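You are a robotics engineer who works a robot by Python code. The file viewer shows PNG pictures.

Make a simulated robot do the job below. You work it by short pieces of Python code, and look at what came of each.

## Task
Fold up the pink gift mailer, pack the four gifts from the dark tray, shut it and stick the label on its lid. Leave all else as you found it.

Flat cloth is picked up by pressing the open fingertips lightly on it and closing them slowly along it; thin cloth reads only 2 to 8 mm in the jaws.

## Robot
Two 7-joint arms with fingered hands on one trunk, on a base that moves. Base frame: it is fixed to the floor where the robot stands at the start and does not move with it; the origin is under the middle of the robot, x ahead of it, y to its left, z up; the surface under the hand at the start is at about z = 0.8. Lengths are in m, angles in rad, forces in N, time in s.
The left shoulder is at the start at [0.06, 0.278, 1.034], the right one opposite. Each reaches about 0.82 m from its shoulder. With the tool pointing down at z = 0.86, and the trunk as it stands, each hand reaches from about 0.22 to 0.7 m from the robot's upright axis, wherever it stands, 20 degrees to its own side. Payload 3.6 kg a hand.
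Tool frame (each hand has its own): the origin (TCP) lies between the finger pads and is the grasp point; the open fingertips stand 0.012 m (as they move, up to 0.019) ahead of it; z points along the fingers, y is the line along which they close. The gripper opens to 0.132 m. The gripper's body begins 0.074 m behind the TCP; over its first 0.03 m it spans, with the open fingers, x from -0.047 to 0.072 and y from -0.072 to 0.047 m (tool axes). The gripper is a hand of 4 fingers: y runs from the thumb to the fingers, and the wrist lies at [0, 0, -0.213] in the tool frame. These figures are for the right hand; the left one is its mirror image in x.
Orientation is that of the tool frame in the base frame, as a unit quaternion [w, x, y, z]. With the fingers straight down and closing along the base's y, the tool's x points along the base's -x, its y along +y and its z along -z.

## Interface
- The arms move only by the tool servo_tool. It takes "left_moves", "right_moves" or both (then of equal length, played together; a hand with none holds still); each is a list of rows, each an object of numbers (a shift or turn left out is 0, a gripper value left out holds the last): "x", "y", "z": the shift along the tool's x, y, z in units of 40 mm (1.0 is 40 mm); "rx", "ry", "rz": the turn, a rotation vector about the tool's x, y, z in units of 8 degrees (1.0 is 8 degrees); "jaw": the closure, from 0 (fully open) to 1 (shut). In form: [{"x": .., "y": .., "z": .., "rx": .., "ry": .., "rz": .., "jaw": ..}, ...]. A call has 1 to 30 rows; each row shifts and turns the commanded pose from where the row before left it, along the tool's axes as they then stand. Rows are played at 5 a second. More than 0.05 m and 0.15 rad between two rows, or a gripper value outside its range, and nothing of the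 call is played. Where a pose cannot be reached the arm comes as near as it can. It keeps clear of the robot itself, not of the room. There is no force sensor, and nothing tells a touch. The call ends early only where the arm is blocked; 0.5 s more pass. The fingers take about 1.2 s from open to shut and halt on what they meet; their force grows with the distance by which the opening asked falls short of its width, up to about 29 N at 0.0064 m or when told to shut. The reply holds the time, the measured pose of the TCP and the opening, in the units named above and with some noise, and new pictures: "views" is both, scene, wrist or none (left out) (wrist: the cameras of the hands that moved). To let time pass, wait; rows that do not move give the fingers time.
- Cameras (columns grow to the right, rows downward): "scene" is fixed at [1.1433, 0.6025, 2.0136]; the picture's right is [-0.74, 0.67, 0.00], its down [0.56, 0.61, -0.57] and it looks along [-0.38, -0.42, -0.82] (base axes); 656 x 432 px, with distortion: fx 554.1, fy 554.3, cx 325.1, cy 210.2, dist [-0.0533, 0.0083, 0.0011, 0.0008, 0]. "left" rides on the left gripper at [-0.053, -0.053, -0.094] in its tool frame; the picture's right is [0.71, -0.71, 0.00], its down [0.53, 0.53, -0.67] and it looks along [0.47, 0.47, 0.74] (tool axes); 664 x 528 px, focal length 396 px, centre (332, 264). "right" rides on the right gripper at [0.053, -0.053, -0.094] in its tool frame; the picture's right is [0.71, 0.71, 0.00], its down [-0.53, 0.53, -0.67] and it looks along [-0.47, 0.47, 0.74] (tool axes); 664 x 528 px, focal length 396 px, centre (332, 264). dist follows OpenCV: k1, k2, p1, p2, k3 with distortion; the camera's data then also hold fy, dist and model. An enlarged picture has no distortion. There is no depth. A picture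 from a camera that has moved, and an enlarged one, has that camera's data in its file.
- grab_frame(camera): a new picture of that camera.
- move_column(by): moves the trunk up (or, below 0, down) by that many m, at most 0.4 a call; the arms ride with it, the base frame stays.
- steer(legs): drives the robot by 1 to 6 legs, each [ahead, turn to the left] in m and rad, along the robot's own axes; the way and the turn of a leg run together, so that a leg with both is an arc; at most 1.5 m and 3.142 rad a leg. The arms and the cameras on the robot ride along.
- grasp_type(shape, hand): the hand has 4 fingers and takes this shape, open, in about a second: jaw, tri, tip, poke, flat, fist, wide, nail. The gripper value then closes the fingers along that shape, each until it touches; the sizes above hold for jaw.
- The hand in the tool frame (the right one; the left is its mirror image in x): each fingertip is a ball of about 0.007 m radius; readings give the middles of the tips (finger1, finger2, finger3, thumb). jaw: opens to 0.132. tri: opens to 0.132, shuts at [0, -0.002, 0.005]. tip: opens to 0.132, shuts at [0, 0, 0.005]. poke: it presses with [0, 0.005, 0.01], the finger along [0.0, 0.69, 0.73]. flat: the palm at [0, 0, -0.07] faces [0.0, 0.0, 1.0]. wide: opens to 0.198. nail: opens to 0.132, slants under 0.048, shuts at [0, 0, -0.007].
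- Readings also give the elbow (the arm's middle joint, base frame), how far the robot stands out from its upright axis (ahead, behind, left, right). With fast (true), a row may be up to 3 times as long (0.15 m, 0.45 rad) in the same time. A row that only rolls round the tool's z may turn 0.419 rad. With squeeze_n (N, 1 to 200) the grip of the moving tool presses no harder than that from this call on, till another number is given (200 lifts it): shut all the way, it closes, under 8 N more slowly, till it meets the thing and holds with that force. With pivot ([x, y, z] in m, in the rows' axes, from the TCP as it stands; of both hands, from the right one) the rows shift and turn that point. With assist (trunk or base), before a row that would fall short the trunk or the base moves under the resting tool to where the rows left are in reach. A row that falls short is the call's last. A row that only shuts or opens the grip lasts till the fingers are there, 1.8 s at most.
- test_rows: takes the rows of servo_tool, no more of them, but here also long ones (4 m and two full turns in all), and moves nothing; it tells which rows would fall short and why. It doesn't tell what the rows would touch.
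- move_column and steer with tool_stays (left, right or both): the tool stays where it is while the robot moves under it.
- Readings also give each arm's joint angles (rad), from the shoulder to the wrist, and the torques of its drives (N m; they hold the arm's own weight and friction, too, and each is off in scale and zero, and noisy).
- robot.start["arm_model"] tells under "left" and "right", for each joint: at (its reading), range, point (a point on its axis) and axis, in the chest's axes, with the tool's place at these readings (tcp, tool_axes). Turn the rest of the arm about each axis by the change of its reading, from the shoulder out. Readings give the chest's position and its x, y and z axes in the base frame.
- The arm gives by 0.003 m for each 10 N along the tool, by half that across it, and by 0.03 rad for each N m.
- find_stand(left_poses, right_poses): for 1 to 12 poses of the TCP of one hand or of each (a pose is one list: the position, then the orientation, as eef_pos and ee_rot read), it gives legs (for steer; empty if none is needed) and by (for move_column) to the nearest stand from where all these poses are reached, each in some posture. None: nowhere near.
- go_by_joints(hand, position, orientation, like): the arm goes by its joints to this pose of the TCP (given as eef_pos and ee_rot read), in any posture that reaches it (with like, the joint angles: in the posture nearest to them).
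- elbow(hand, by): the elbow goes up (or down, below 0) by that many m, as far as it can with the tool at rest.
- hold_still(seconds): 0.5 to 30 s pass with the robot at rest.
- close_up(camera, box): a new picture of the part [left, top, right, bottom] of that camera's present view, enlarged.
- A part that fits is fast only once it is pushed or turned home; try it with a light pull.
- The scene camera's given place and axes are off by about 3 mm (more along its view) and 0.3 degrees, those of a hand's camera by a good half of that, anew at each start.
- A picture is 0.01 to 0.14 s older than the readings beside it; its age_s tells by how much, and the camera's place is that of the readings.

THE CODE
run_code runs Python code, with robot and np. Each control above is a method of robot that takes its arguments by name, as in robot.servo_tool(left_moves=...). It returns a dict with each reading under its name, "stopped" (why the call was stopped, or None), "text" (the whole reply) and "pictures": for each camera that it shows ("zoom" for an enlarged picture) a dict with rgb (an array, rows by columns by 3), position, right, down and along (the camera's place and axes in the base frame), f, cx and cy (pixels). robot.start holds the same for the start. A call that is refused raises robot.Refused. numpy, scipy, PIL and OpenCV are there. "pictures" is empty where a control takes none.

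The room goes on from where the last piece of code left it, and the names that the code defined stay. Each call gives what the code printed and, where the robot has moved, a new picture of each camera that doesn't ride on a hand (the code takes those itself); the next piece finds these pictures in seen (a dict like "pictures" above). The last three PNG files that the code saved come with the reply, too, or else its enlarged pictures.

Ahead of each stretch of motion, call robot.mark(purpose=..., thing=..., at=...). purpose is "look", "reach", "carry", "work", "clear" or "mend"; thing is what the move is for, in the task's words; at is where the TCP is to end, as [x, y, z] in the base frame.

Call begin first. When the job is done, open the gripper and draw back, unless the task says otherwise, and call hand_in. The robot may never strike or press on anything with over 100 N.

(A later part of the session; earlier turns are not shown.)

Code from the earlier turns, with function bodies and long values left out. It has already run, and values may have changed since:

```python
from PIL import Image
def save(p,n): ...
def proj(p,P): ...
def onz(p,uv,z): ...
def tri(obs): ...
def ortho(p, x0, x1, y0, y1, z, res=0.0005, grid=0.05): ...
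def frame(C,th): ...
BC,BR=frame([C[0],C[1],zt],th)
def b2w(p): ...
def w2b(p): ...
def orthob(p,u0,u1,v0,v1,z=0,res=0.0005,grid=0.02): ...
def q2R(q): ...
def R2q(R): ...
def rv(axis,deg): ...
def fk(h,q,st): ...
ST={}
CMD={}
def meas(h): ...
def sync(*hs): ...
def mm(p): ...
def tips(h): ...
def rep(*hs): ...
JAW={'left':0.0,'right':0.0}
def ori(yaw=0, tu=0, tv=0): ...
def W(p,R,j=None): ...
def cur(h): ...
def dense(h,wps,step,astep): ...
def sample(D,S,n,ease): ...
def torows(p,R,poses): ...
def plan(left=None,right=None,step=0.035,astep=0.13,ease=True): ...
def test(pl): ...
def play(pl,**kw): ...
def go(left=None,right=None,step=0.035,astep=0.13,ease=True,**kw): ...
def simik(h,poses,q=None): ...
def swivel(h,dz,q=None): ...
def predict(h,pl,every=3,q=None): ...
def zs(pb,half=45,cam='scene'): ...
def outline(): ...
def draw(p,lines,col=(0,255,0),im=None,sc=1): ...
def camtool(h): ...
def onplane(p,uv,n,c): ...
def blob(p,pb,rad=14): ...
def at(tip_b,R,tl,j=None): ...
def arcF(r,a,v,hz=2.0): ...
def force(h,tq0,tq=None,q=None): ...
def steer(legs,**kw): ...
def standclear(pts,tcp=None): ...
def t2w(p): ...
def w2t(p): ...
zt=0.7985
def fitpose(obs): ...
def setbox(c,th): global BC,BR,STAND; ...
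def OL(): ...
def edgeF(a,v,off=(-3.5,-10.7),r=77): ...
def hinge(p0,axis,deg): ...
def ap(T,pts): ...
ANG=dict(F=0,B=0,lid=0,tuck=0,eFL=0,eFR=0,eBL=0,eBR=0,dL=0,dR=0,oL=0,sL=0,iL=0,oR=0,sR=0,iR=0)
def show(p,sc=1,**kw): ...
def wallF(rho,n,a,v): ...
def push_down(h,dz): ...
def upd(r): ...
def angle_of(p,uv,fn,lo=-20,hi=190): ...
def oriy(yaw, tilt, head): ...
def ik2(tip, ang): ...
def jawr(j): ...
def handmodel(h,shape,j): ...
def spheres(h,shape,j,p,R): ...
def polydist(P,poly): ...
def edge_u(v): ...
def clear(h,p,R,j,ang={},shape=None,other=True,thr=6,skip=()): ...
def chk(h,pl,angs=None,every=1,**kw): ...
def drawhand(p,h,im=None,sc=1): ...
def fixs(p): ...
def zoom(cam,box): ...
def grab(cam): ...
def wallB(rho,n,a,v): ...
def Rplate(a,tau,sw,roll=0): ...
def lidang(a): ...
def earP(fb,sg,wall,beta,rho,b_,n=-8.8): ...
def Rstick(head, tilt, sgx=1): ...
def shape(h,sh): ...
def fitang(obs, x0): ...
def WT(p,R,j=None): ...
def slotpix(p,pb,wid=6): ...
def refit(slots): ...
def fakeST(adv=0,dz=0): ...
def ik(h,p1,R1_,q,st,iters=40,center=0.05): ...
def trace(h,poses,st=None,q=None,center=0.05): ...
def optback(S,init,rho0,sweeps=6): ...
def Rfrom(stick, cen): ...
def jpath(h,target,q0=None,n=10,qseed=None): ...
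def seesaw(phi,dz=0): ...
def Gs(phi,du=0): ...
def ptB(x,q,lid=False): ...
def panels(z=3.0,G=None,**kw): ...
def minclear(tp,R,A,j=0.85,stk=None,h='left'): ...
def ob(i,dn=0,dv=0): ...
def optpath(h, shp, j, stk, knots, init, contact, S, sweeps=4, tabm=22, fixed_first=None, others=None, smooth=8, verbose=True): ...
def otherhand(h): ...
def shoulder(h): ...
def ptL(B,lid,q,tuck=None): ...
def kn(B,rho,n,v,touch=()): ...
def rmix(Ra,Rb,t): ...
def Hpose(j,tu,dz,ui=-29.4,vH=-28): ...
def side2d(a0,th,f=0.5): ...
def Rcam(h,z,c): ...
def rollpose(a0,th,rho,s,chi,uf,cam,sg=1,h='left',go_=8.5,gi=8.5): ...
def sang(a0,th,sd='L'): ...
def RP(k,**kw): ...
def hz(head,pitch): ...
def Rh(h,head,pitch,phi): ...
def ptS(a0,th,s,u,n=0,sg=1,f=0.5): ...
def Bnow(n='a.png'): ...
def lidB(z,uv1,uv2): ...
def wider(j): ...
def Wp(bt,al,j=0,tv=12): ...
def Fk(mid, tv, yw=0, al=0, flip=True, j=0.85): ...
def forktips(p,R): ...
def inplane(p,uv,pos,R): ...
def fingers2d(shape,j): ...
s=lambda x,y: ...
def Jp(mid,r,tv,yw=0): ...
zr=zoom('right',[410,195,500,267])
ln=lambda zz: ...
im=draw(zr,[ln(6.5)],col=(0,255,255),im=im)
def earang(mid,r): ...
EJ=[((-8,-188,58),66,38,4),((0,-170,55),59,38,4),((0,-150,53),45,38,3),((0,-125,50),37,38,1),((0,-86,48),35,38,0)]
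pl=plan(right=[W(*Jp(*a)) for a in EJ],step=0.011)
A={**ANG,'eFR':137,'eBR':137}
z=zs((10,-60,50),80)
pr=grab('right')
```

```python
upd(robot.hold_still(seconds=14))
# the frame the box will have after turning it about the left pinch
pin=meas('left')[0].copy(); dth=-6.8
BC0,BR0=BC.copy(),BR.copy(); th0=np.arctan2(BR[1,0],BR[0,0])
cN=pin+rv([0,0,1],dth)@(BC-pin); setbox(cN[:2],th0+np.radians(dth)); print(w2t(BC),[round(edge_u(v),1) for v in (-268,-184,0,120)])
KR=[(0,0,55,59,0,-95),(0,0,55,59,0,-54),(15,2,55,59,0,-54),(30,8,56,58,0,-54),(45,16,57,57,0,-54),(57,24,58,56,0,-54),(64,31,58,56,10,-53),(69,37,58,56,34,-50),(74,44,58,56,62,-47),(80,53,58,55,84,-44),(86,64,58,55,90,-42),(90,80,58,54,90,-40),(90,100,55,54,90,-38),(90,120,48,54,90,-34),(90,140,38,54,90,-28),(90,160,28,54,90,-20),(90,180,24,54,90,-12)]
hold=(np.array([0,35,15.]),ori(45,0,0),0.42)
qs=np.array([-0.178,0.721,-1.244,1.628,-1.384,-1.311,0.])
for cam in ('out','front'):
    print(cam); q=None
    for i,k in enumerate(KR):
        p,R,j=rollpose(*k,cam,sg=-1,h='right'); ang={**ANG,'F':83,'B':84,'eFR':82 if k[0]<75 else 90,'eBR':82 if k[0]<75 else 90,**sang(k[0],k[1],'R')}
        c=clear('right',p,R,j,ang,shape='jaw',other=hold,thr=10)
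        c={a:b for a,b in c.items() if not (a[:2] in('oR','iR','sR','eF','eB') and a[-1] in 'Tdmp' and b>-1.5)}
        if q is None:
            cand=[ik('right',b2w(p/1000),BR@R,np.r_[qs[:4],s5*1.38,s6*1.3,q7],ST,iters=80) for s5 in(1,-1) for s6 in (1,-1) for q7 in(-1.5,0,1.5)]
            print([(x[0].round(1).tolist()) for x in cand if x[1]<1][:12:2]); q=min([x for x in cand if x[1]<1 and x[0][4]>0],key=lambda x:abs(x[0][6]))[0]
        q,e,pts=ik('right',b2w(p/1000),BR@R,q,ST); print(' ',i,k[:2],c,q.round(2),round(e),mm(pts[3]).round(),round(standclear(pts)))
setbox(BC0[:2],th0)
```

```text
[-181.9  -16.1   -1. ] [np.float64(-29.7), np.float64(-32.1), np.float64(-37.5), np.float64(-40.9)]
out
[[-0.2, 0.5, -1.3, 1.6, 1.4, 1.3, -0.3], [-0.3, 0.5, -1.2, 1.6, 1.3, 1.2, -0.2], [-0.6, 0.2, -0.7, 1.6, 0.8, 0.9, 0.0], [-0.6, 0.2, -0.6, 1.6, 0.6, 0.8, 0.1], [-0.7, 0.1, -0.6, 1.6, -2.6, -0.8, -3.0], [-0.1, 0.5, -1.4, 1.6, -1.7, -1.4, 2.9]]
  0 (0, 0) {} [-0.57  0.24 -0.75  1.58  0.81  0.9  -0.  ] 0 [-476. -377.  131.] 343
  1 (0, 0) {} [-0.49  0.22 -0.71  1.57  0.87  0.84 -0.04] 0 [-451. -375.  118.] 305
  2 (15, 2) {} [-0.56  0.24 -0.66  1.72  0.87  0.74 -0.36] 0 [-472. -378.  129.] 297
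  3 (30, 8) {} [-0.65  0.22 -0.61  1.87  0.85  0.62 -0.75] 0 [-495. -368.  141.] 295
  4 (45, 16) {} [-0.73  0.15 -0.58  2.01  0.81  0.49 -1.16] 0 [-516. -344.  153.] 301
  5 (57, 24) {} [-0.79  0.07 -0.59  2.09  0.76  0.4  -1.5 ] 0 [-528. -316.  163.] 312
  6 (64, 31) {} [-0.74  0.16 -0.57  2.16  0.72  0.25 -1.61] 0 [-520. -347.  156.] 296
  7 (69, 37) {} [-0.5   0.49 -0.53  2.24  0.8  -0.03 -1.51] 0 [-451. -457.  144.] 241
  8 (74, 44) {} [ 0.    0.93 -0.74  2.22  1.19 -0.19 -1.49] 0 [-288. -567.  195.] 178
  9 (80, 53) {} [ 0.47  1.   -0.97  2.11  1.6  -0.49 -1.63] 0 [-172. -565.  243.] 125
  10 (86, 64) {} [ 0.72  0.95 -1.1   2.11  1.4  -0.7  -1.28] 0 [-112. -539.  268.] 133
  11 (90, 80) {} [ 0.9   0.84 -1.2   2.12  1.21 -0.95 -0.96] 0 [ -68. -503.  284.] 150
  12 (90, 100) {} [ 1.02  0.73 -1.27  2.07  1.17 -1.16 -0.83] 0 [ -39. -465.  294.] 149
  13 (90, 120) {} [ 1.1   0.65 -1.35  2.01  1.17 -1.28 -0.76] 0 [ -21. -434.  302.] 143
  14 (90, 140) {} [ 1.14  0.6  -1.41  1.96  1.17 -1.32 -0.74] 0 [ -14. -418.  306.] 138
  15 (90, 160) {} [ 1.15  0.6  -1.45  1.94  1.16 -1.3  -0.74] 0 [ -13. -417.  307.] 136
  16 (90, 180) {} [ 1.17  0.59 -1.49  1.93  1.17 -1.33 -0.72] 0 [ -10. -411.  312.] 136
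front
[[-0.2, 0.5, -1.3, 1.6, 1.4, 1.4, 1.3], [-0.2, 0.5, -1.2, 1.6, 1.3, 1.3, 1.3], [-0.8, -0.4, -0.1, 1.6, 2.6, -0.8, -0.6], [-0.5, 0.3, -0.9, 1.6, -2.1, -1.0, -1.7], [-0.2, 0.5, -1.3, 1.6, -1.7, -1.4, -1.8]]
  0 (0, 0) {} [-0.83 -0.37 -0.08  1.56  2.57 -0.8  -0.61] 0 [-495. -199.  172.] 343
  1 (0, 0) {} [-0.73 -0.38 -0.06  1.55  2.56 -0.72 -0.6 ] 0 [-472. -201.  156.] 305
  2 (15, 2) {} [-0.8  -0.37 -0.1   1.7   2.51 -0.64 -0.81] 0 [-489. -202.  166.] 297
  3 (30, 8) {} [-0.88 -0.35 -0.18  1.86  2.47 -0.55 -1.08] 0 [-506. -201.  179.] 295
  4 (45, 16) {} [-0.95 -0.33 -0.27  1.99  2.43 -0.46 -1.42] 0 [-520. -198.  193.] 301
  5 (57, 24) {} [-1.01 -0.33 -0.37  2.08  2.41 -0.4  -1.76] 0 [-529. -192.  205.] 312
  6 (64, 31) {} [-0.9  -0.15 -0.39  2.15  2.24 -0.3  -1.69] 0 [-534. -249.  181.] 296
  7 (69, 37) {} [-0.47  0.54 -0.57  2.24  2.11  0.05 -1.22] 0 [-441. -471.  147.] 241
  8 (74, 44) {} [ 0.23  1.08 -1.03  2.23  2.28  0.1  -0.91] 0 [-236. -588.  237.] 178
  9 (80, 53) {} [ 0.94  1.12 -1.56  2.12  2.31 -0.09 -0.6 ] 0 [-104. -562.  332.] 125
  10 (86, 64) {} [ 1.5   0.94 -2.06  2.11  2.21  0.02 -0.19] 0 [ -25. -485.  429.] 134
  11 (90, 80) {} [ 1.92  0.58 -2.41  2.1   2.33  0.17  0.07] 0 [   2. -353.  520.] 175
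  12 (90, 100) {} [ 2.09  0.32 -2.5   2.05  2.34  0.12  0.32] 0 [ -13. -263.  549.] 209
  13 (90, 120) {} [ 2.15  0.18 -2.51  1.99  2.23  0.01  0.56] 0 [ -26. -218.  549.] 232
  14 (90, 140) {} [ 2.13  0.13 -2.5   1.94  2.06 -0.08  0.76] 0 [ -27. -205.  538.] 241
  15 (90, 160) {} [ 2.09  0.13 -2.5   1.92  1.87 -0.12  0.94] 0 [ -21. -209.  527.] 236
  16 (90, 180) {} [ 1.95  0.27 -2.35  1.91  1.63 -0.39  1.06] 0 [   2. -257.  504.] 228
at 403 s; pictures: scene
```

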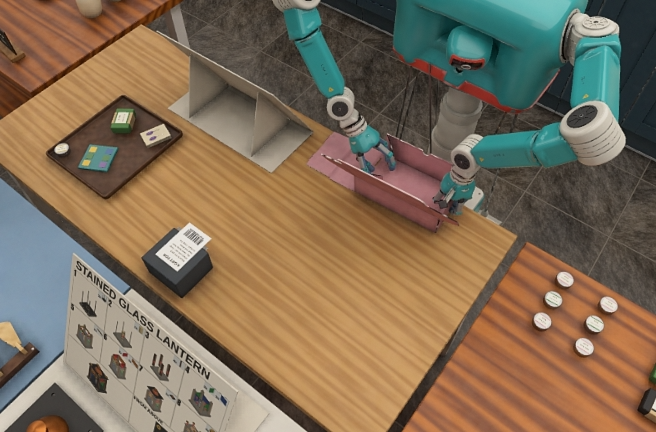

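```python
pl=plan(right=[W(*Jp((0,-125,50),37,38,1)),W(*Jp((0,-150,54),38,38,3)),W(*Jp((-8,-175,70),45,42,7)),W((-40,-200,108),Rh('right',76,38,-38),0.3)],step=0.016); test(pl); predict('right',pl,3)
robot.mark(purpose='clear',thing='right ears of the pink mailer',at=list(map(float,pl['right'][-1][0])))
r=play(pl,squeeze_n=200)
pL0,RL0=CMD['left']; pm=meas('left')[0]
tgt=np.array([pm[0],pm[1],pm[2]-0.001])-BR@np.array([0.0015,0,0])
robot.mark(purpose='work',thing='pink mailer',at=list(map(float,tgt)))
r=go(left=[(tgt,RL0,1.0)],step=0.004)
r=go(left=[(tgt,rv([0,0,1],-7)@RL0,1.0)],astep=0.025); rep()
setbox(cN[:2],th0+np.radians(dth))
A={**ANG,'F':83,'B':84,'eFR':82,'eBR':82}
z=zs((10,-90,30),90); save(z,'a.png')
Image.fromarray(show(z,sc=1.5,**A)).save('b.png')
pr=grab('right'); Image.fromarray(show(pr,**A)).save('c.png')
```

```text
right 12 rows: every row is in reach
0 [ -0. -96.  52.] elbow [ -48. -376.  464.] q [ 1.73  0.61 -2.31  1.88  0.82  0.11  0.58] err 0 stand 128
3 [  -0. -138.   56.] elbow [ -60. -405.  472.] q [ 1.73  0.71 -2.37  1.92  0.79  0.15  0.55] err 0 stand 103
6 [  -7. -174.   71.] elbow [ -88. -457.  474.] q [ 1.69  0.9  -2.35  2.    0.78  0.16  0.49] err 0 stand 96
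9 [ -31. -194.   98.] elbow [-142. -521.  459.] q [ 1.56  1.15 -2.24  2.15  0.81  0.14  0.43] err 0 stand 131
11 [ -40. -200.  108.] elbow [-164. -539.  453.] q [ 1.5   1.23 -2.19  2.2   0.83  0.14  0.42] err 0 stand 144
t 408.0 stopped None
left [  3.1 120.8  33.7] z [-0.01 -0.04 -1.  ] y [-0.58  0.81 -0.03] gap 0.0317  err [ 2.9 -0.5  2.1] rot 0.9 elbow [ 12. 333. 450.]
   q [1.632, 0.726, -2.08, 2.032, 1.346, -0.773, -2.332] tq [8.27, 4.11, 0.25, -0.75, -0.07, -0.18, -0.35]
   tips [[13.1, 127.1, 33.5], [-4.2, 130.6, 33.2], [-8.8, 113.7, 33.1], [10.3, 109.7, 34.5]]
right [ -37.7 -199.9  108.8] z [ 0.2   0.76 -0.62] y [0.26 0.56 0.78] gap 0.0902  err [2.3 0.1 0.8] rot 0.3 elbow [-164. -539.  454.]
   q [1.496, 1.237, -2.166, 2.197, 0.812, 0.124, 0.433] tq [7.71, 3.32, 5.05, 1.59, -0.02, 0.72, 0.05]
   tips [[-86.4, -179.9, 109.9], [-22.9, -166.7, 146.7], [12.1, -212.1, 101.3], [-51.0, -224.6, 64.8]]
at 408 s; pictures: scene, a.png, b.png, c.png
```

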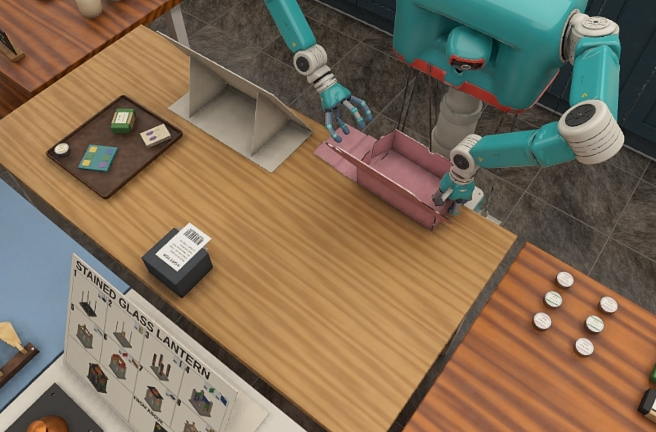

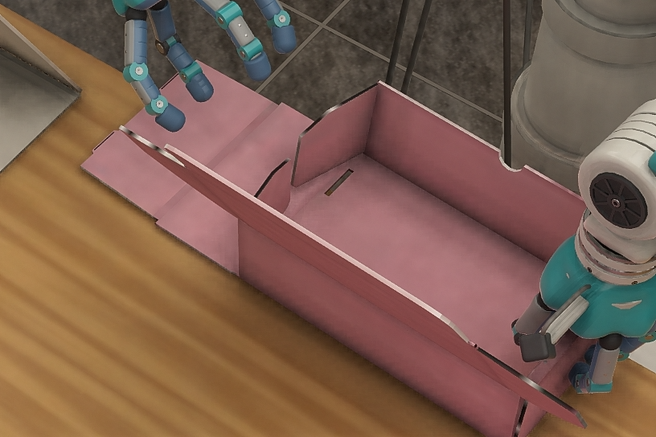

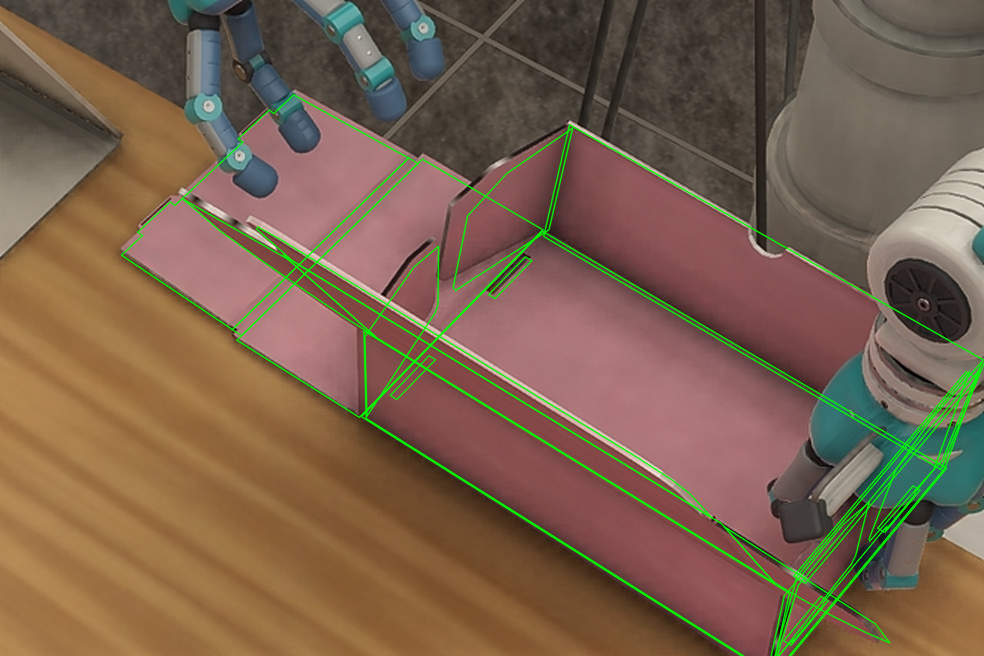

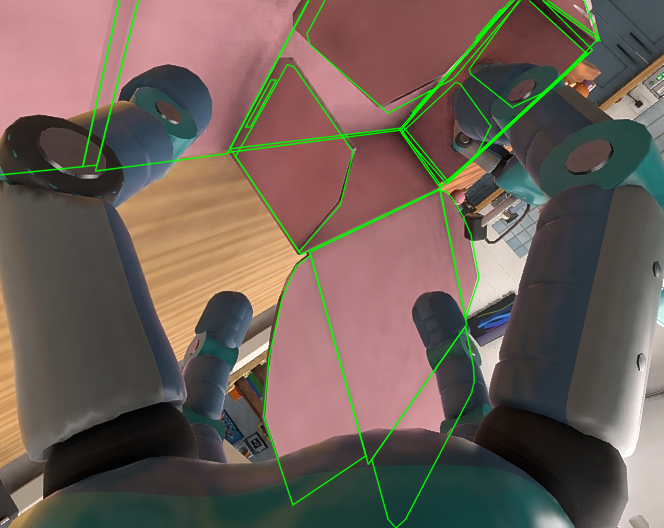

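```python
ANG.update(F=83,B=84,eFR=74,eBR=80,lid=-25)
def RR(k,**kw): return rollpose(*k,'out',sg=-1,h='right',**kw)
preR=RR(KR[0],go_=13,gi=13)
p0,R0_=cur('left'); print(p0,cur('right')[0])
wl=[W(p0+[0,0,2],R0_,0.62),W((0,120,70),ori(45,0,0),0.58),W((0,112,108),ori(55,0,0),0.55),W((0,65,112),ori(100,0,0),0.5),W((0,36,70),ori(128,0,0),0.45),W((0,35,24),ori(135,0,0),0.42)]
wr=[W((-100,-228,100),Rh('right',48,17,-20),preR[2]),W((-132,-226,15),Rh('right',14,4,-5),preR[2]),W((-120,-224,-45),Rh('right',2,0,0),preR[2]),W(*preR)]
pl=plan(left=wl,right=wr,step=0.03,astep=0.13)
pl={'left':[W(p0+[0,0,1],R0_,0.8),W(p0+[0,0,1],R0_,0.65)]+pl['left'],'right':[(CMD['right'][0],CMD['right'][1],JAW['right'])]*2+pl['right']}
pl['left']=[(p,R,min(j,0.65) if i>1 else j) for i,(p,R,j) in enumerate(pl['left'])]
test(pl); chk('left',pl,ANG,thr=3); chk('right',pl,ANG,thr=12); predict('right',pl,4)
```

```text
[  0.2 121.1  31.6] [  -1.7 -202.7  108. ]
left 21 rows: every row is in reach
right 21 rows: every row is in reach
0 [  0. 121.  33.] {'oL:f0T': 1.9, 'iL:f2d': 3.0, 'iL:f2T': 1.0, 'iL:f3T': 2.8}
20 [-100. -223.  -56.] {'oR:f0T': 10.9}
0 [  -2. -203.  108.] elbow [ -85. -554.  453.] q [ 1.5   1.23 -2.18  2.19  0.81  0.14  0.43] err 0 stand 144
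4 [ -33. -211.  105.] elbow [-190. -617.  356.] q [ 0.65  1.4  -1.38  2.34  0.85 -0.07  0.28] err 0 stand 191
8 [ -83. -224.  101.] elbow [-374. -602.  256.] q [-0.37  1.12 -0.59  2.44  0.51 -0.14  0.41] err 0 stand 267
12 [-113. -227.   65.] elbow [-507. -498.  212.] q [-0.74  0.67 -0.53  2.29  0.35  0.1   0.32] err 0 stand 311
16 [-131. -226.   10.] elbow [-549. -383.  189.] q [-0.85  0.3  -0.56  1.95  0.34  0.5   0.27] err 0 stand 351
20 [-100. -223.  -56.] elbow [-500. -320.  142.] q [-0.69  0.05 -0.51  1.54  0.39  0.77  0.28] err 0 stand 344
20 [-100. -223.  -56.] elbow [-500. -320.  142.] q [-0.69  0.05 -0.51  1.54  0.39  0.77  0.28] err 0 stand 344
at 408 s; pictures: scene
```

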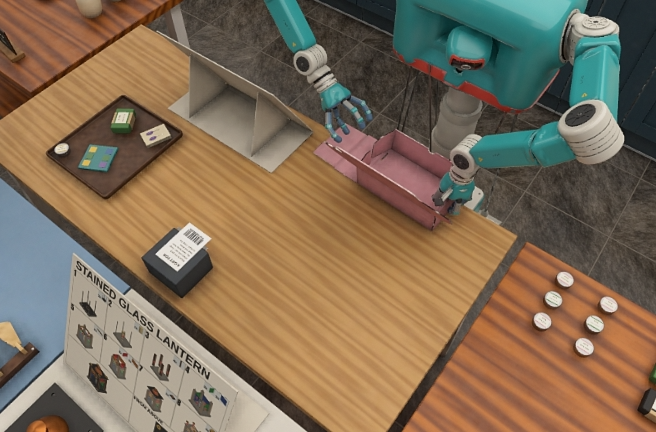

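```python
robot.mark(purpose='reach',thing='right side wall of the pink mailer',at=list(map(float,W(*preR)[0])))
r=play(pl,squeeze_n=200); rep(); TQL0=np.array(ST['left_joint torques']); TQR0=np.array(ST['right_joint torques'])
z=zs((0,-30,30),115); save(z,'a.png')
pL=grab('left'); Image.fromarray(show(pL,**ANG)).save('b.png')
pr=grab('right'); Image.fromarray(draw(pr,[[(edge_u(v),v,0) for v in (-100,-330)]],col=(255,255,0),im=show(pr,**ANG))).save('c.png')
```

```text
t 413.9 stopped None
left [ 1.9 36.4 19.9] z [ 0.01  0.01 -1.  ] y [-0.7  -0.71 -0.01] gap 0.0758  err [ 1.9  1.4 -4.1] rot 0.5 elbow [  6. 251. 425.]
   q [1.644, 0.447, -2.0, 1.866, 1.436, -0.862, -0.616] tq [12.05, 5.36, 4.83, 0.21, 0.0, -0.05, 0.04]
   tips [[-29.3, 68.2, 15.4], [-29.9, 4.2, 14.4], [33.5, 5.3, 14.9], [33.6, 67.3, 15.5]]
right [ -99.8 -221.6  -58.1] z [ 1. -0.  0.] y [-0.   -0.7   0.71] gap 0.1117  err [ 0.2  1.5 -2. ] rot 0.3 elbow [-506. -302.  143.]
   q [-0.719, -0.002, -0.457, 1.552, 0.258, 0.747, 0.363] tq [-3.81, -1.45, -2.18, 4.66, -0.21, 0.8, 0.08]
   tips [[-94.9, -177.3, -13.6], [-93.4, -266.7, -12.9], [-94.2, -266.3, -103.4], [-95.2, -177.0, -104.0]]
at 414 s; pictures: scene, a.png, b.png, c.png
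```

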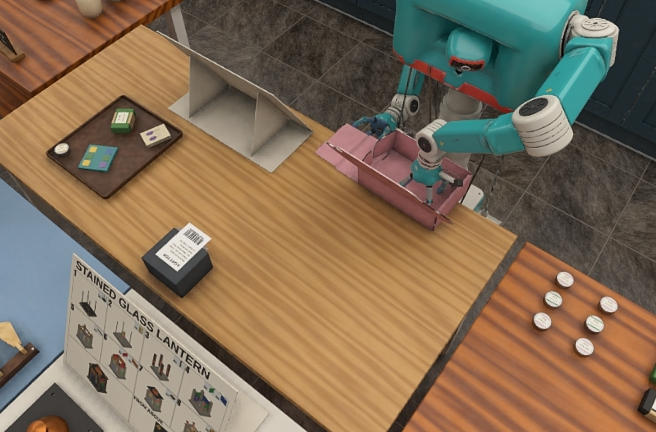

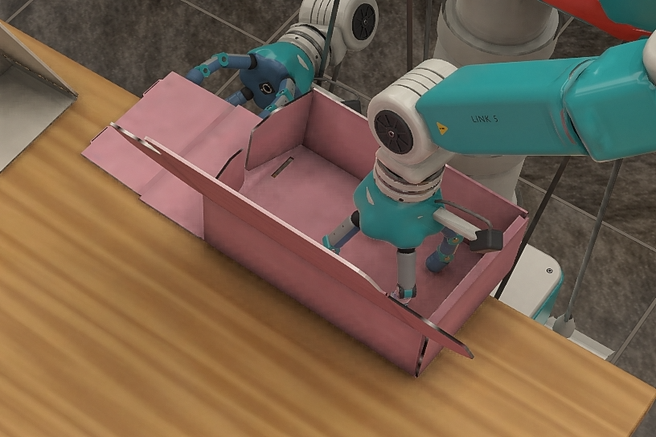

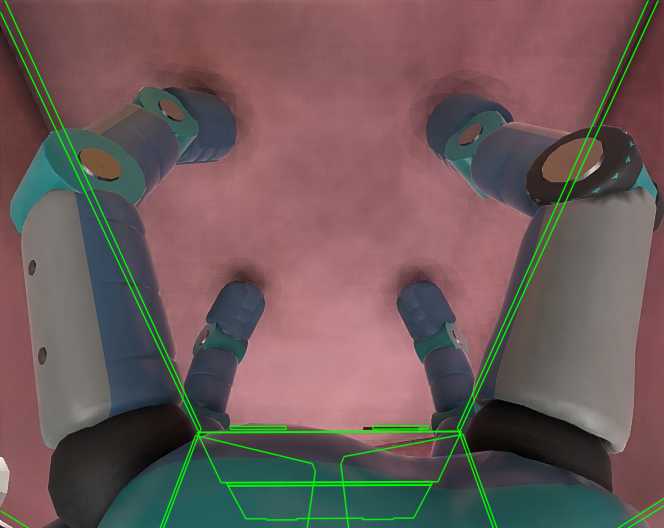

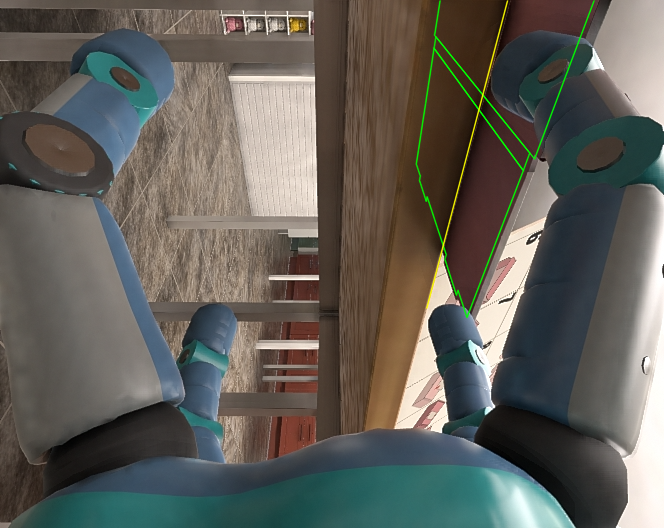

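```python
c,th=fitpose([(z,(81.5,152.5),(73.5,-285,3)),(z,(171,71),(-73.5,-285,3)),(z,(138.5,198.5),(80,-202.5,3)),(z,(275.5,177),(-26,-115.7,3)),(z,(294,159),(-59,-115.7,3)),(z,(419,376),(80,125,1.5))])
print('in old frame',mm([*c,zt])); setbox(c,th); sync('left')
pl0,Rl0=cur('left')
robot.mark(purpose='work',thing='right side wall of the pink mailer',at=list(map(float,W(*RR(KR[9]))[0])))
k1=RR((0,0,55,59,0,-54),go_=12,gi=12)
r=go(left=[W((-1,35,4),ori(135,-1.5,0),0.42)],right=[W(*k1)],step=0.008); rep(); print(force('left',TQL0))
pl=plan(right=[W(*RR((8,1,55,59,0,-54)))]+[W(*RR(k)) for k in KR[2:7]],step=0.016,astep=0.1); test(pl)
r=play(pl); rep('right')
A={**ANG,**sang(64,31,'R')}
z=zs((0,-100,50),90); save(z,'a.png')
Image.fromarray(show(z,sc=1.5,**A)).save('b.png')
pr=grab('right'); Image.fromarray(show(pr,**A)).save('c.png')
```

```text
pose [0.3582 0.0888] 8.06 table [-185.   -15.4   -1. ] res [[1.4, 0.3], [-0.2, -0.2], [-1.7, 0.6], [0.8, -0.4], [-1.3, -1.2], [1.0, 0.8]]
in old frame [-3.1  0.7  0. ]
t 415.9 stopped None
left [ 3.8 34.1 17.2] z [-0.01 -0.   -1.  ] y [-0.7  -0.71  0.01] gap 0.0767  err [ 4.8 -0.9 13.2] rot 1.2 elbow [  8. 251. 422.]
   q [1.628, 0.445, -1.995, 1.852, 1.443, -0.859, -0.639] tq [3.11, -2.54, -0.18, 3.25, 0.85, 1.21, -0.33]
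   tips [[-28.0, 65.0, 12.8], [-27.9, 1.7, 12.4], [35.8, 1.9, 12.2], [35.2, 66.6, 11.6]]
right [ -57.4 -222.6  -54.5] z [ 1. -0.  0.] y [-0.   -0.7   0.71] gap 0.1117  err [1.6 0.5 0.6] rot 0.4 elbow [-476. -299.  131.]
   q [-0.649, -0.042, -0.421, 1.557, 0.272, 0.668, 0.342] tq [-2.37, -2.03, -2.02, 4.29, -0.17, 0.8, 0.07]
   tips [[-52.5, -178.2, -10.1], [-51.1, -267.5, -9.2], [-51.8, -267.4, -99.7], [-52.7, -178.1, -100.5]]
[ -7.2  -5.6 -26.8]
right 18 rows: every row is in reach
t 420.6 stopped None
right [ -49.2 -200.9   89.2] z [0.99 0.17 0.01] y [-0.12  0.64  0.76] gap 0.1072  err [ 1.3  1.6 -0.2] rot 0.2 elbow [-526. -326.  165.]
   q [-0.806, 0.073, -0.529, 2.164, 0.319, 0.215, -1.26] tq [-3.14, -0.95, -2.49, 5.8, -0.14, 0.97, 0.04]
   tips [[-51.0, -153.9, 49.7], [-51.3, -161.8, 134.5], [-36.4, -244.8, 129.1], [-35.1, -239.0, 44.3]]
at 421 s; pictures: scene, a.png, b.png, c.png
```

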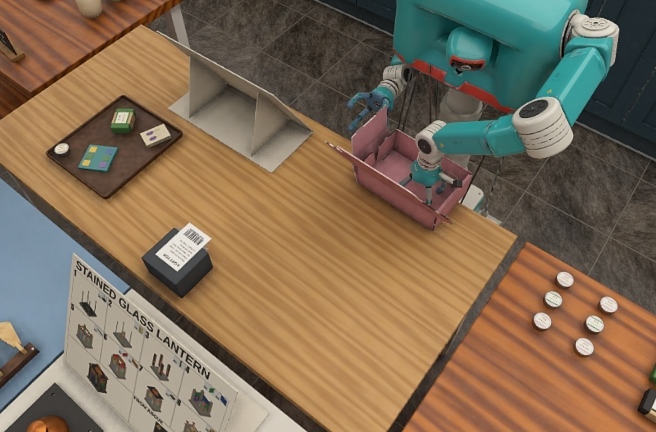

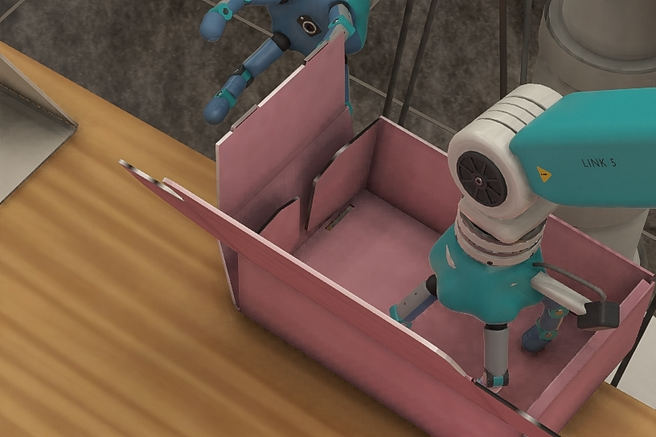

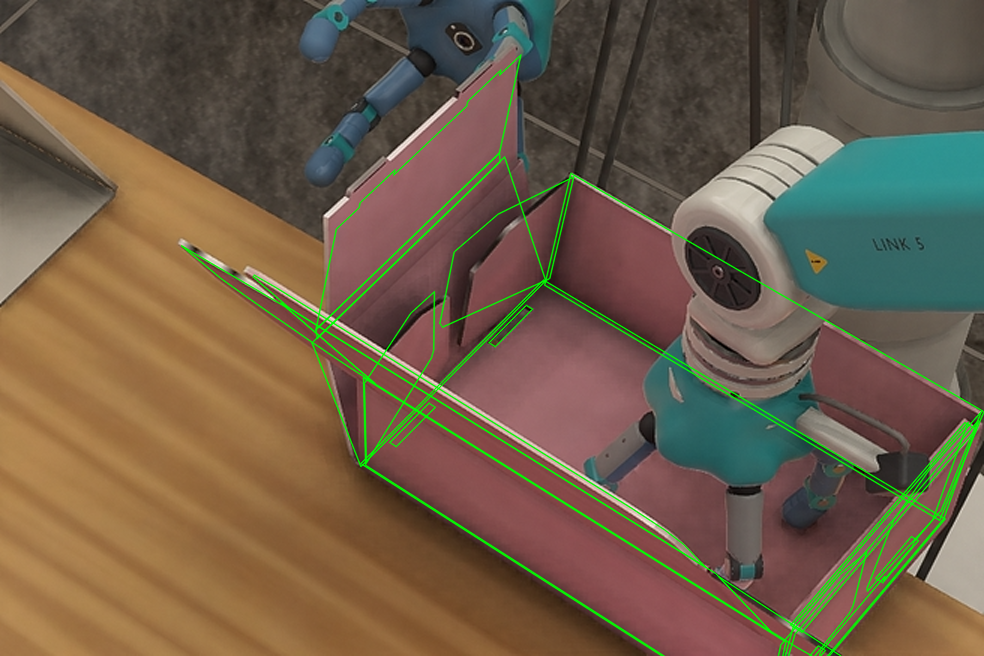

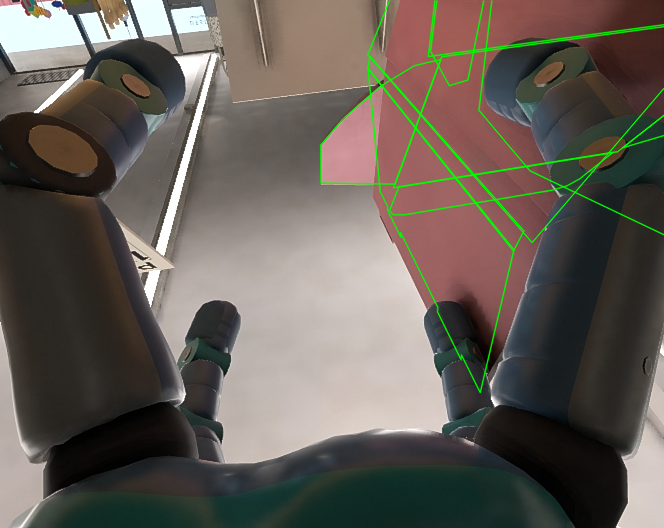

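```python
pl=plan(right=[W(*RR(k)) for k in KR[7:13]],step=0.014,astep=0.09); test(pl); predict('right',pl,3)
for i,(p,R,j) in enumerate(pl['right']):
    c=clear('right',mm(p),BR.T@R,round(j,2),{**ANG,'oR':200},thr=14); c={a:b for a,b in c.items() if a.startswith(('table','dR','lid','F:','B:','stand','hand'))}
    if c: print(i,mm(p),c)
```

```text
right 26 rows: every row is in reach
0 [ -48. -201.   90.] elbow [-522. -337.  160.] q [-0.78  0.11 -0.52  2.17  0.33  0.19 -1.25] err 0 stand 297
3 [ -37. -192.   96.] elbow [-482. -416.  146.] q [-0.62  0.35 -0.52  2.23  0.37  0.04 -1.17] err 0 stand 265
6 [ -26. -180.   99.] elbow [-415. -494.  150.] q [-0.42  0.6  -0.56  2.26  0.46 -0.08 -1.09] err 0 stand 233
9 [ -17. -167.  101.] elbow [-322. -558.  181.] q [-0.13  0.87 -0.7   2.26  0.6  -0.13 -1.  ] err 0 stand 201
12 [  -9. -152.  101.] elbow [-214. -588.  242.] q [ 0.29  1.08 -1.01  2.23  0.8  -0.1  -0.94] err 0 stand 168
15 [  -4. -135.   99.] elbow [ -99. -565.  337.] q [ 0.95  1.14 -1.62  2.16  1.03  0.03 -0.9 ] err 0 stand 136
18 [  -2. -116.   94.] elbow [ -37. -512.  400.] q [ 1.35  1.01 -1.91  2.13  1.13 -0.06 -0.77] err 0 stand 136
21 [  -1. -105.   87.] elbow [ -14. -476.  413.] q [ 1.44  0.9  -1.86  2.14  1.16 -0.39 -0.65] err 0 stand 158
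24 [  -1. -100.   76.] elbow [   7. -428.  428.] q [ 1.54  0.76 -1.87  2.1   1.23 -0.62 -0.56] err 0 stand 169
25 [  -2. -100.   75.] elbow [   9. -421.  430.] q [ 1.55  0.73 -1.87  2.09  1.25 -0.64 -0.56] err 0 stand 170
at 421 s; pictures: scene
```

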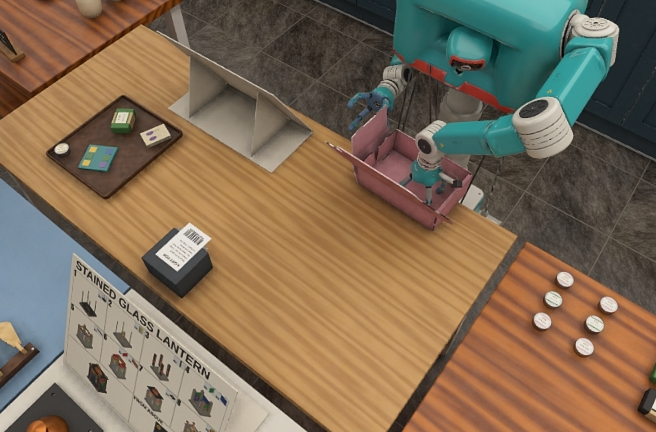

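```python
robot.mark(purpose='work',thing='right inner wall of the pink mailer',at=list(map(float,pl['right'][-1][0])))
r=play(pl); rep()
A={**ANG,**sang(90,100,'R'),'eFR':90,'eBR':90}
z=zs((0,-70,50),90); save(z,'a.png')
Image.fromarray(show(z,sc=1.5,**A)).save('b.png')
pL=grab('left'); Image.fromarray(show(pL,**A)).save('c.png')
```

```text
t 426.4 stopped None
left [ 2.5 33.9 17.1] z [-0.01 -0.01 -1.  ] y [-0.7  -0.71  0.01] gap 0.0768  err [ 3.5 -1.1 13.1] rot 1.1 elbow [  9. 254. 423.]
   q [1.621, 0.445, -1.997, 1.85, 1.438, -0.852, -0.639] tq [3.63, -0.87, -0.43, 1.83, 0.5, 0.91, -0.27]
   tips [[-30.0, 66.0, 12.0], [-29.4, 1.8, 11.5], [34.4, 1.6, 12.2], [34.0, 66.3, 12.2]]
right [  -1.2 -101.7   75.5] z [ 0.    0.36 -0.93] y [-0.71  0.66  0.25] gap 0.0867  err [ 0.3 -1.8  0.9] rot 0.4 elbow [  10. -434.  414.]
   q [1.487, 0.752, -1.787, 2.093, 1.244, -0.728, -0.586] tq [9.09, 0.99, 7.37, 1.16, -0.13, 1.27, 0.0]
   tips [[-35.6, -131.6, 58.2], [-37.0, -66.3, 83.1], [33.8, -66.3, 82.7], [33.6, -132.0, 58.1]]
at 426 s; pictures: scene, a.png, b.png, c.png
```

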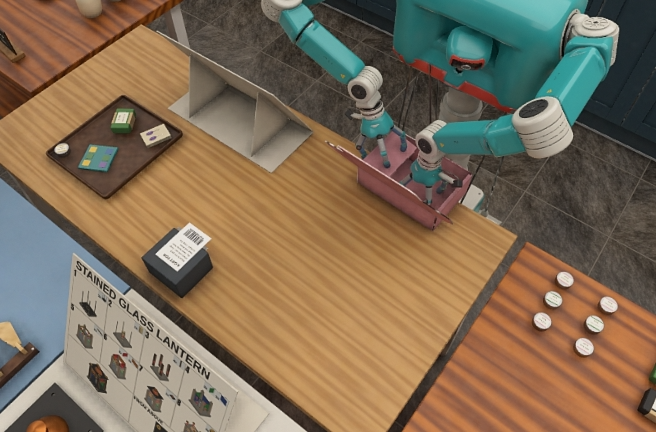

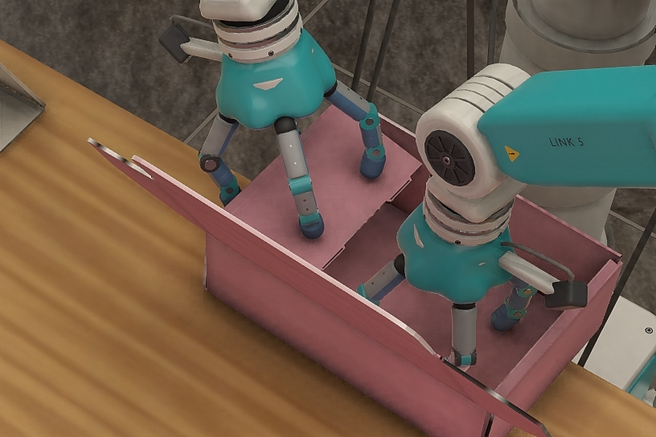

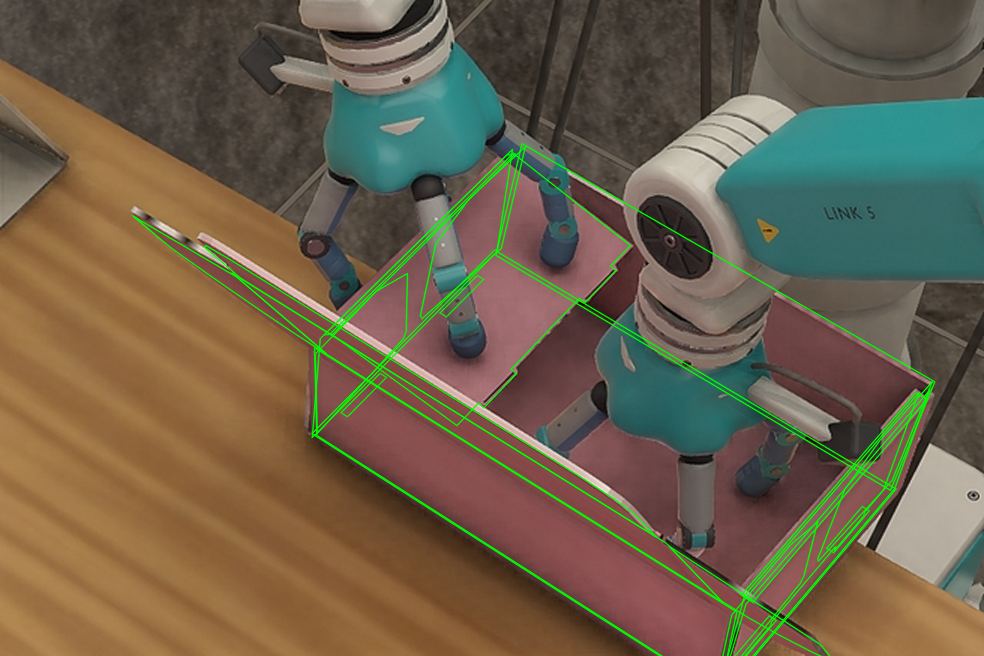

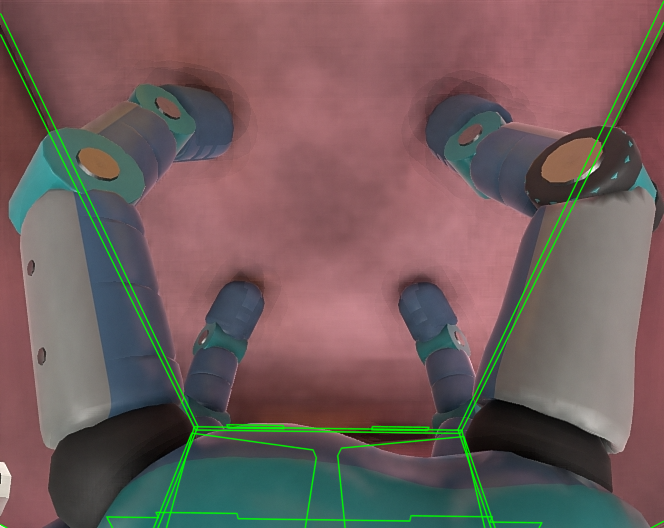

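```python
K6=[((90,120,47,54,90,-35),6.5),((90,140,37,54,90,-29),6),((90,160,27,54,90,-21),6),((90,171,25,54,90,-16),6.5),((90,180,24,54,90,-12),7)]
W6=[RR(k,go_=g,gi=7.5) for k,g in K6]
pl=plan(right=[W(*w) for w in W6],step=0.0055,astep=0.06); test(pl)
for (k,g),(p,R,j) in zip(K6,W6):
    c=clear('right',p,R,j,{**ANG,**sang(k[0],k[1],'R')},thr=8); print(k,{a:b for a,b in c.items() if a.startswith(('hand','lid','dR','stand'))})
r=play(pl,squeeze_n=20); rep('right')
p0,R0_=cur('right')
if not r['stopped']:
    r=play({'right':[W(p0,R0_,1.0)]*2+[W(p0+[0,0,-dz],R0_,1.0) for dz in (2,4,6,7,7,7)]},squeeze_n=29); rep(); print(force('right',TQR0))
ANG.update(sang(90,180,'R')); ANG.update(eFR=90,eBR=90)
z=zs((0,-30,50),100); save(z,'a.png')
pL=grab('left'); Image.fromarray(show(pL,**ANG)).save('b.png')
pr=grab('right'); save(pr,'c.png')
```

```text
right 12 rows: every row is in reach
(90, 120, 47, 54, 90, -35) {}
(90, 140, 37, 54, 90, -29) {}
(90, 160, 27, 54, 90, -21) {}
(90, 171, 25, 54, 90, -16) {}
(90, 180, 24, 54, 90, -12) {}
t 429.2 stopped None
right [  -1.3 -116.8   38. ] z [ 0.01  0.05 -1.  ] y [-0.7   0.71  0.03] gap 0.036  err [0.3 3.6 7. ] rot 0.3 elbow [  23. -369.  409.]
   q [1.541, 0.548, -1.861, 1.955, 1.339, -0.969, -0.552] tq [6.69, 2.8, 0.66, 0.53, 0.02, -0.35, 0.05]
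   tips [[-15.8, -130.6, 34.8], [-5.8, -110.8, 40.3], [3.8, -113.0, 41.0], [11.9, -129.9, 37.9]]
t 431.2 stopped None
left [ 1.2 34.  18.2] z [-0.01 -0.01 -1.  ] y [-0.7  -0.71  0.01] gap 0.0765  err [ 2.2 -1.  14.2] rot 0.9 elbow [  9. 254. 420.]
   q [1.62, 0.443, -1.997, 1.847, 1.443, -0.853, -0.644] tq [4.04, -1.95, -0.06, 1.56, 0.63, 0.73, -0.31]
   tips [[-31.5, 65.3, 13.8], [-31.0, 1.9, 12.7], [33.5, 2.2, 12.5], [32.8, 66.3, 13.3]]
right [  -1.3 -116.7   37.5] z [ 0.    0.04 -1.  ] y [-0.71  0.71  0.03] gap 0.0362  err [ 0.3  3.7 13.5] rot 0.2 elbow [  22. -368.  408.]
   q [1.539, 0.546, -1.861, 1.948, 1.342, -0.969, -0.56] tq [3.41, 1.05, -4.45, -0.94, -0.41, -0.12, 0.1]
   tips [[-15.9, -130.7, 35.6], [-5.8, -110.7, 39.8], [4.3, -111.5, 40.4], [12.0, -129.7, 37.4]]
[ 8.1 -4.8  5.2]
at 431 s; pictures: scene, a.png, b.png, c.png
```

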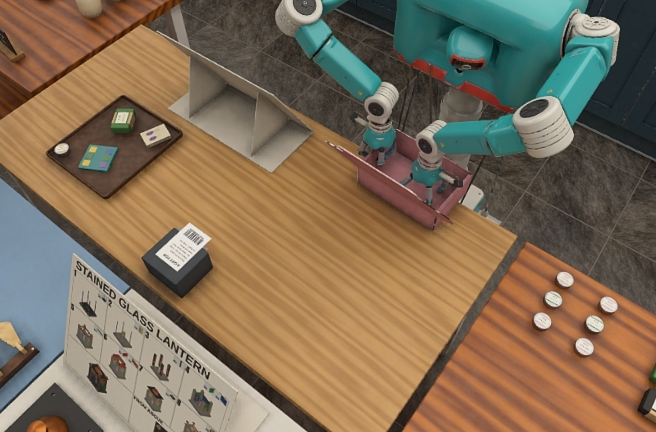

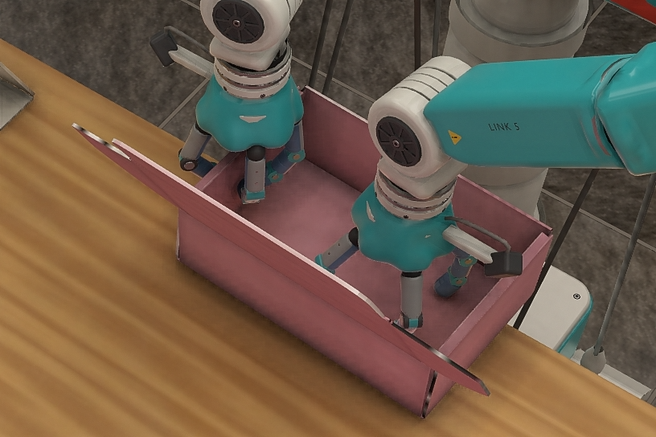

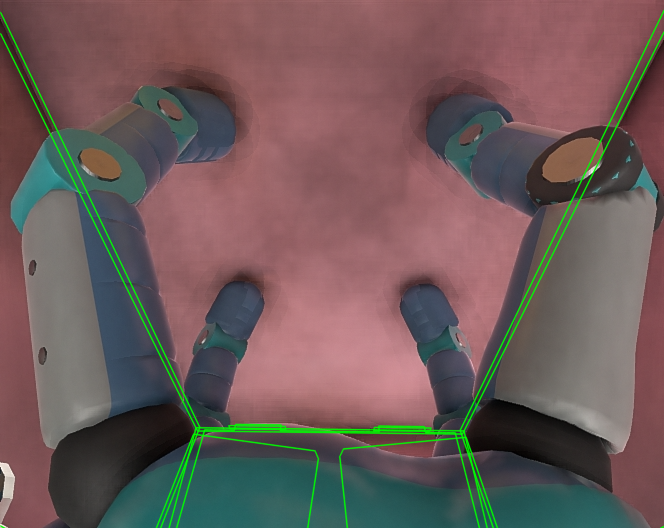

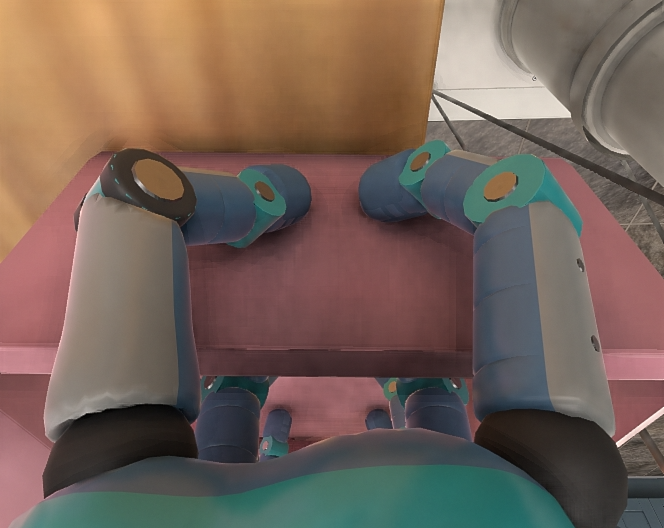

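```python
robot.mark(purpose='clear',thing='pink mailer',at=list(map(float,W((-5,40,95),ori(135,0,0))[0])))
r=go(left=[W((0,35,20),ori(135,-0.5,0),0.42),W((-2,36,90),ori(135,0,0),0.3)],step=0.018); rep()
pL=grab('left'); Image.fromarray(show(pL,**ANG)).save('a.png')
c_=proj(pL,b2w(np.array([0,-116,6])/1000))[0]; print(c_)
zr=zoom('left',[c_[0]-110,c_[1]-50,c_[0]+110,c_[1]+50]); save(zr,'b.png')
c_=proj(pL,b2w(np.array([-30,-116,4])/1000))[0]
zr=zoom('left',[c_[0]-52,c_[1]-30,c_[0]+52,c_[1]+30])
ln=lambda zz:[(-8,-115.8,zz),(-20,-115.8,zz)]
im=draw(zr,[ln(3)],col=(0,255,0)); im=draw(zr,[ln(4.2)],col=(255,255,0),im=im); im=draw(zr,[ln(6.5)],col=(0,255,255),im=im); Image.fromarray(im).save('c.png')
```

```text
t 433.8 stopped None
left [-2.9 35.  90.8] z [-0. -0. -1.] y [-0.7  -0.71  0.  ] gap 0.0902  err [-0.9 -1.   0.8] rot 0.2 elbow [  1. 270. 479.]
   q [1.766, 0.546, -1.918, 1.993, 1.562, -0.927, -0.648] tq [10.79, 4.6, 4.99, -0.74, 0.11, -0.05, -0.08]
   tips [[-39.6, 71.1, 85.8], [-39.3, -2.6, 85.7], [35.0, -2.5, 85.9], [33.8, 72.1, 85.6]]
right [  -0.5 -117.3   37.8] z [ 0.    0.05 -1.  ] y [-0.71  0.71  0.03] gap 0.0363  err [ 1.1  3.1 13.8] rot 0.2 elbow [  22. -368.  408.]
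   q [1.541, 0.548, -1.859, 1.951, 1.344, -0.969, -0.56] tq [3.39, 1.69, -4.3, -1.57, -0.63, -0.16, 0.11]
   tips [[-15.1, -131.3, 35.9], [-5.0, -111.3, 40.1], [5.1, -112.2, 40.8], [12.1, -129.7, 35.6]]
[336.03048412 330.3079558 ]
at 434 s; pictures: scene, a.png, b.png, c.png
```

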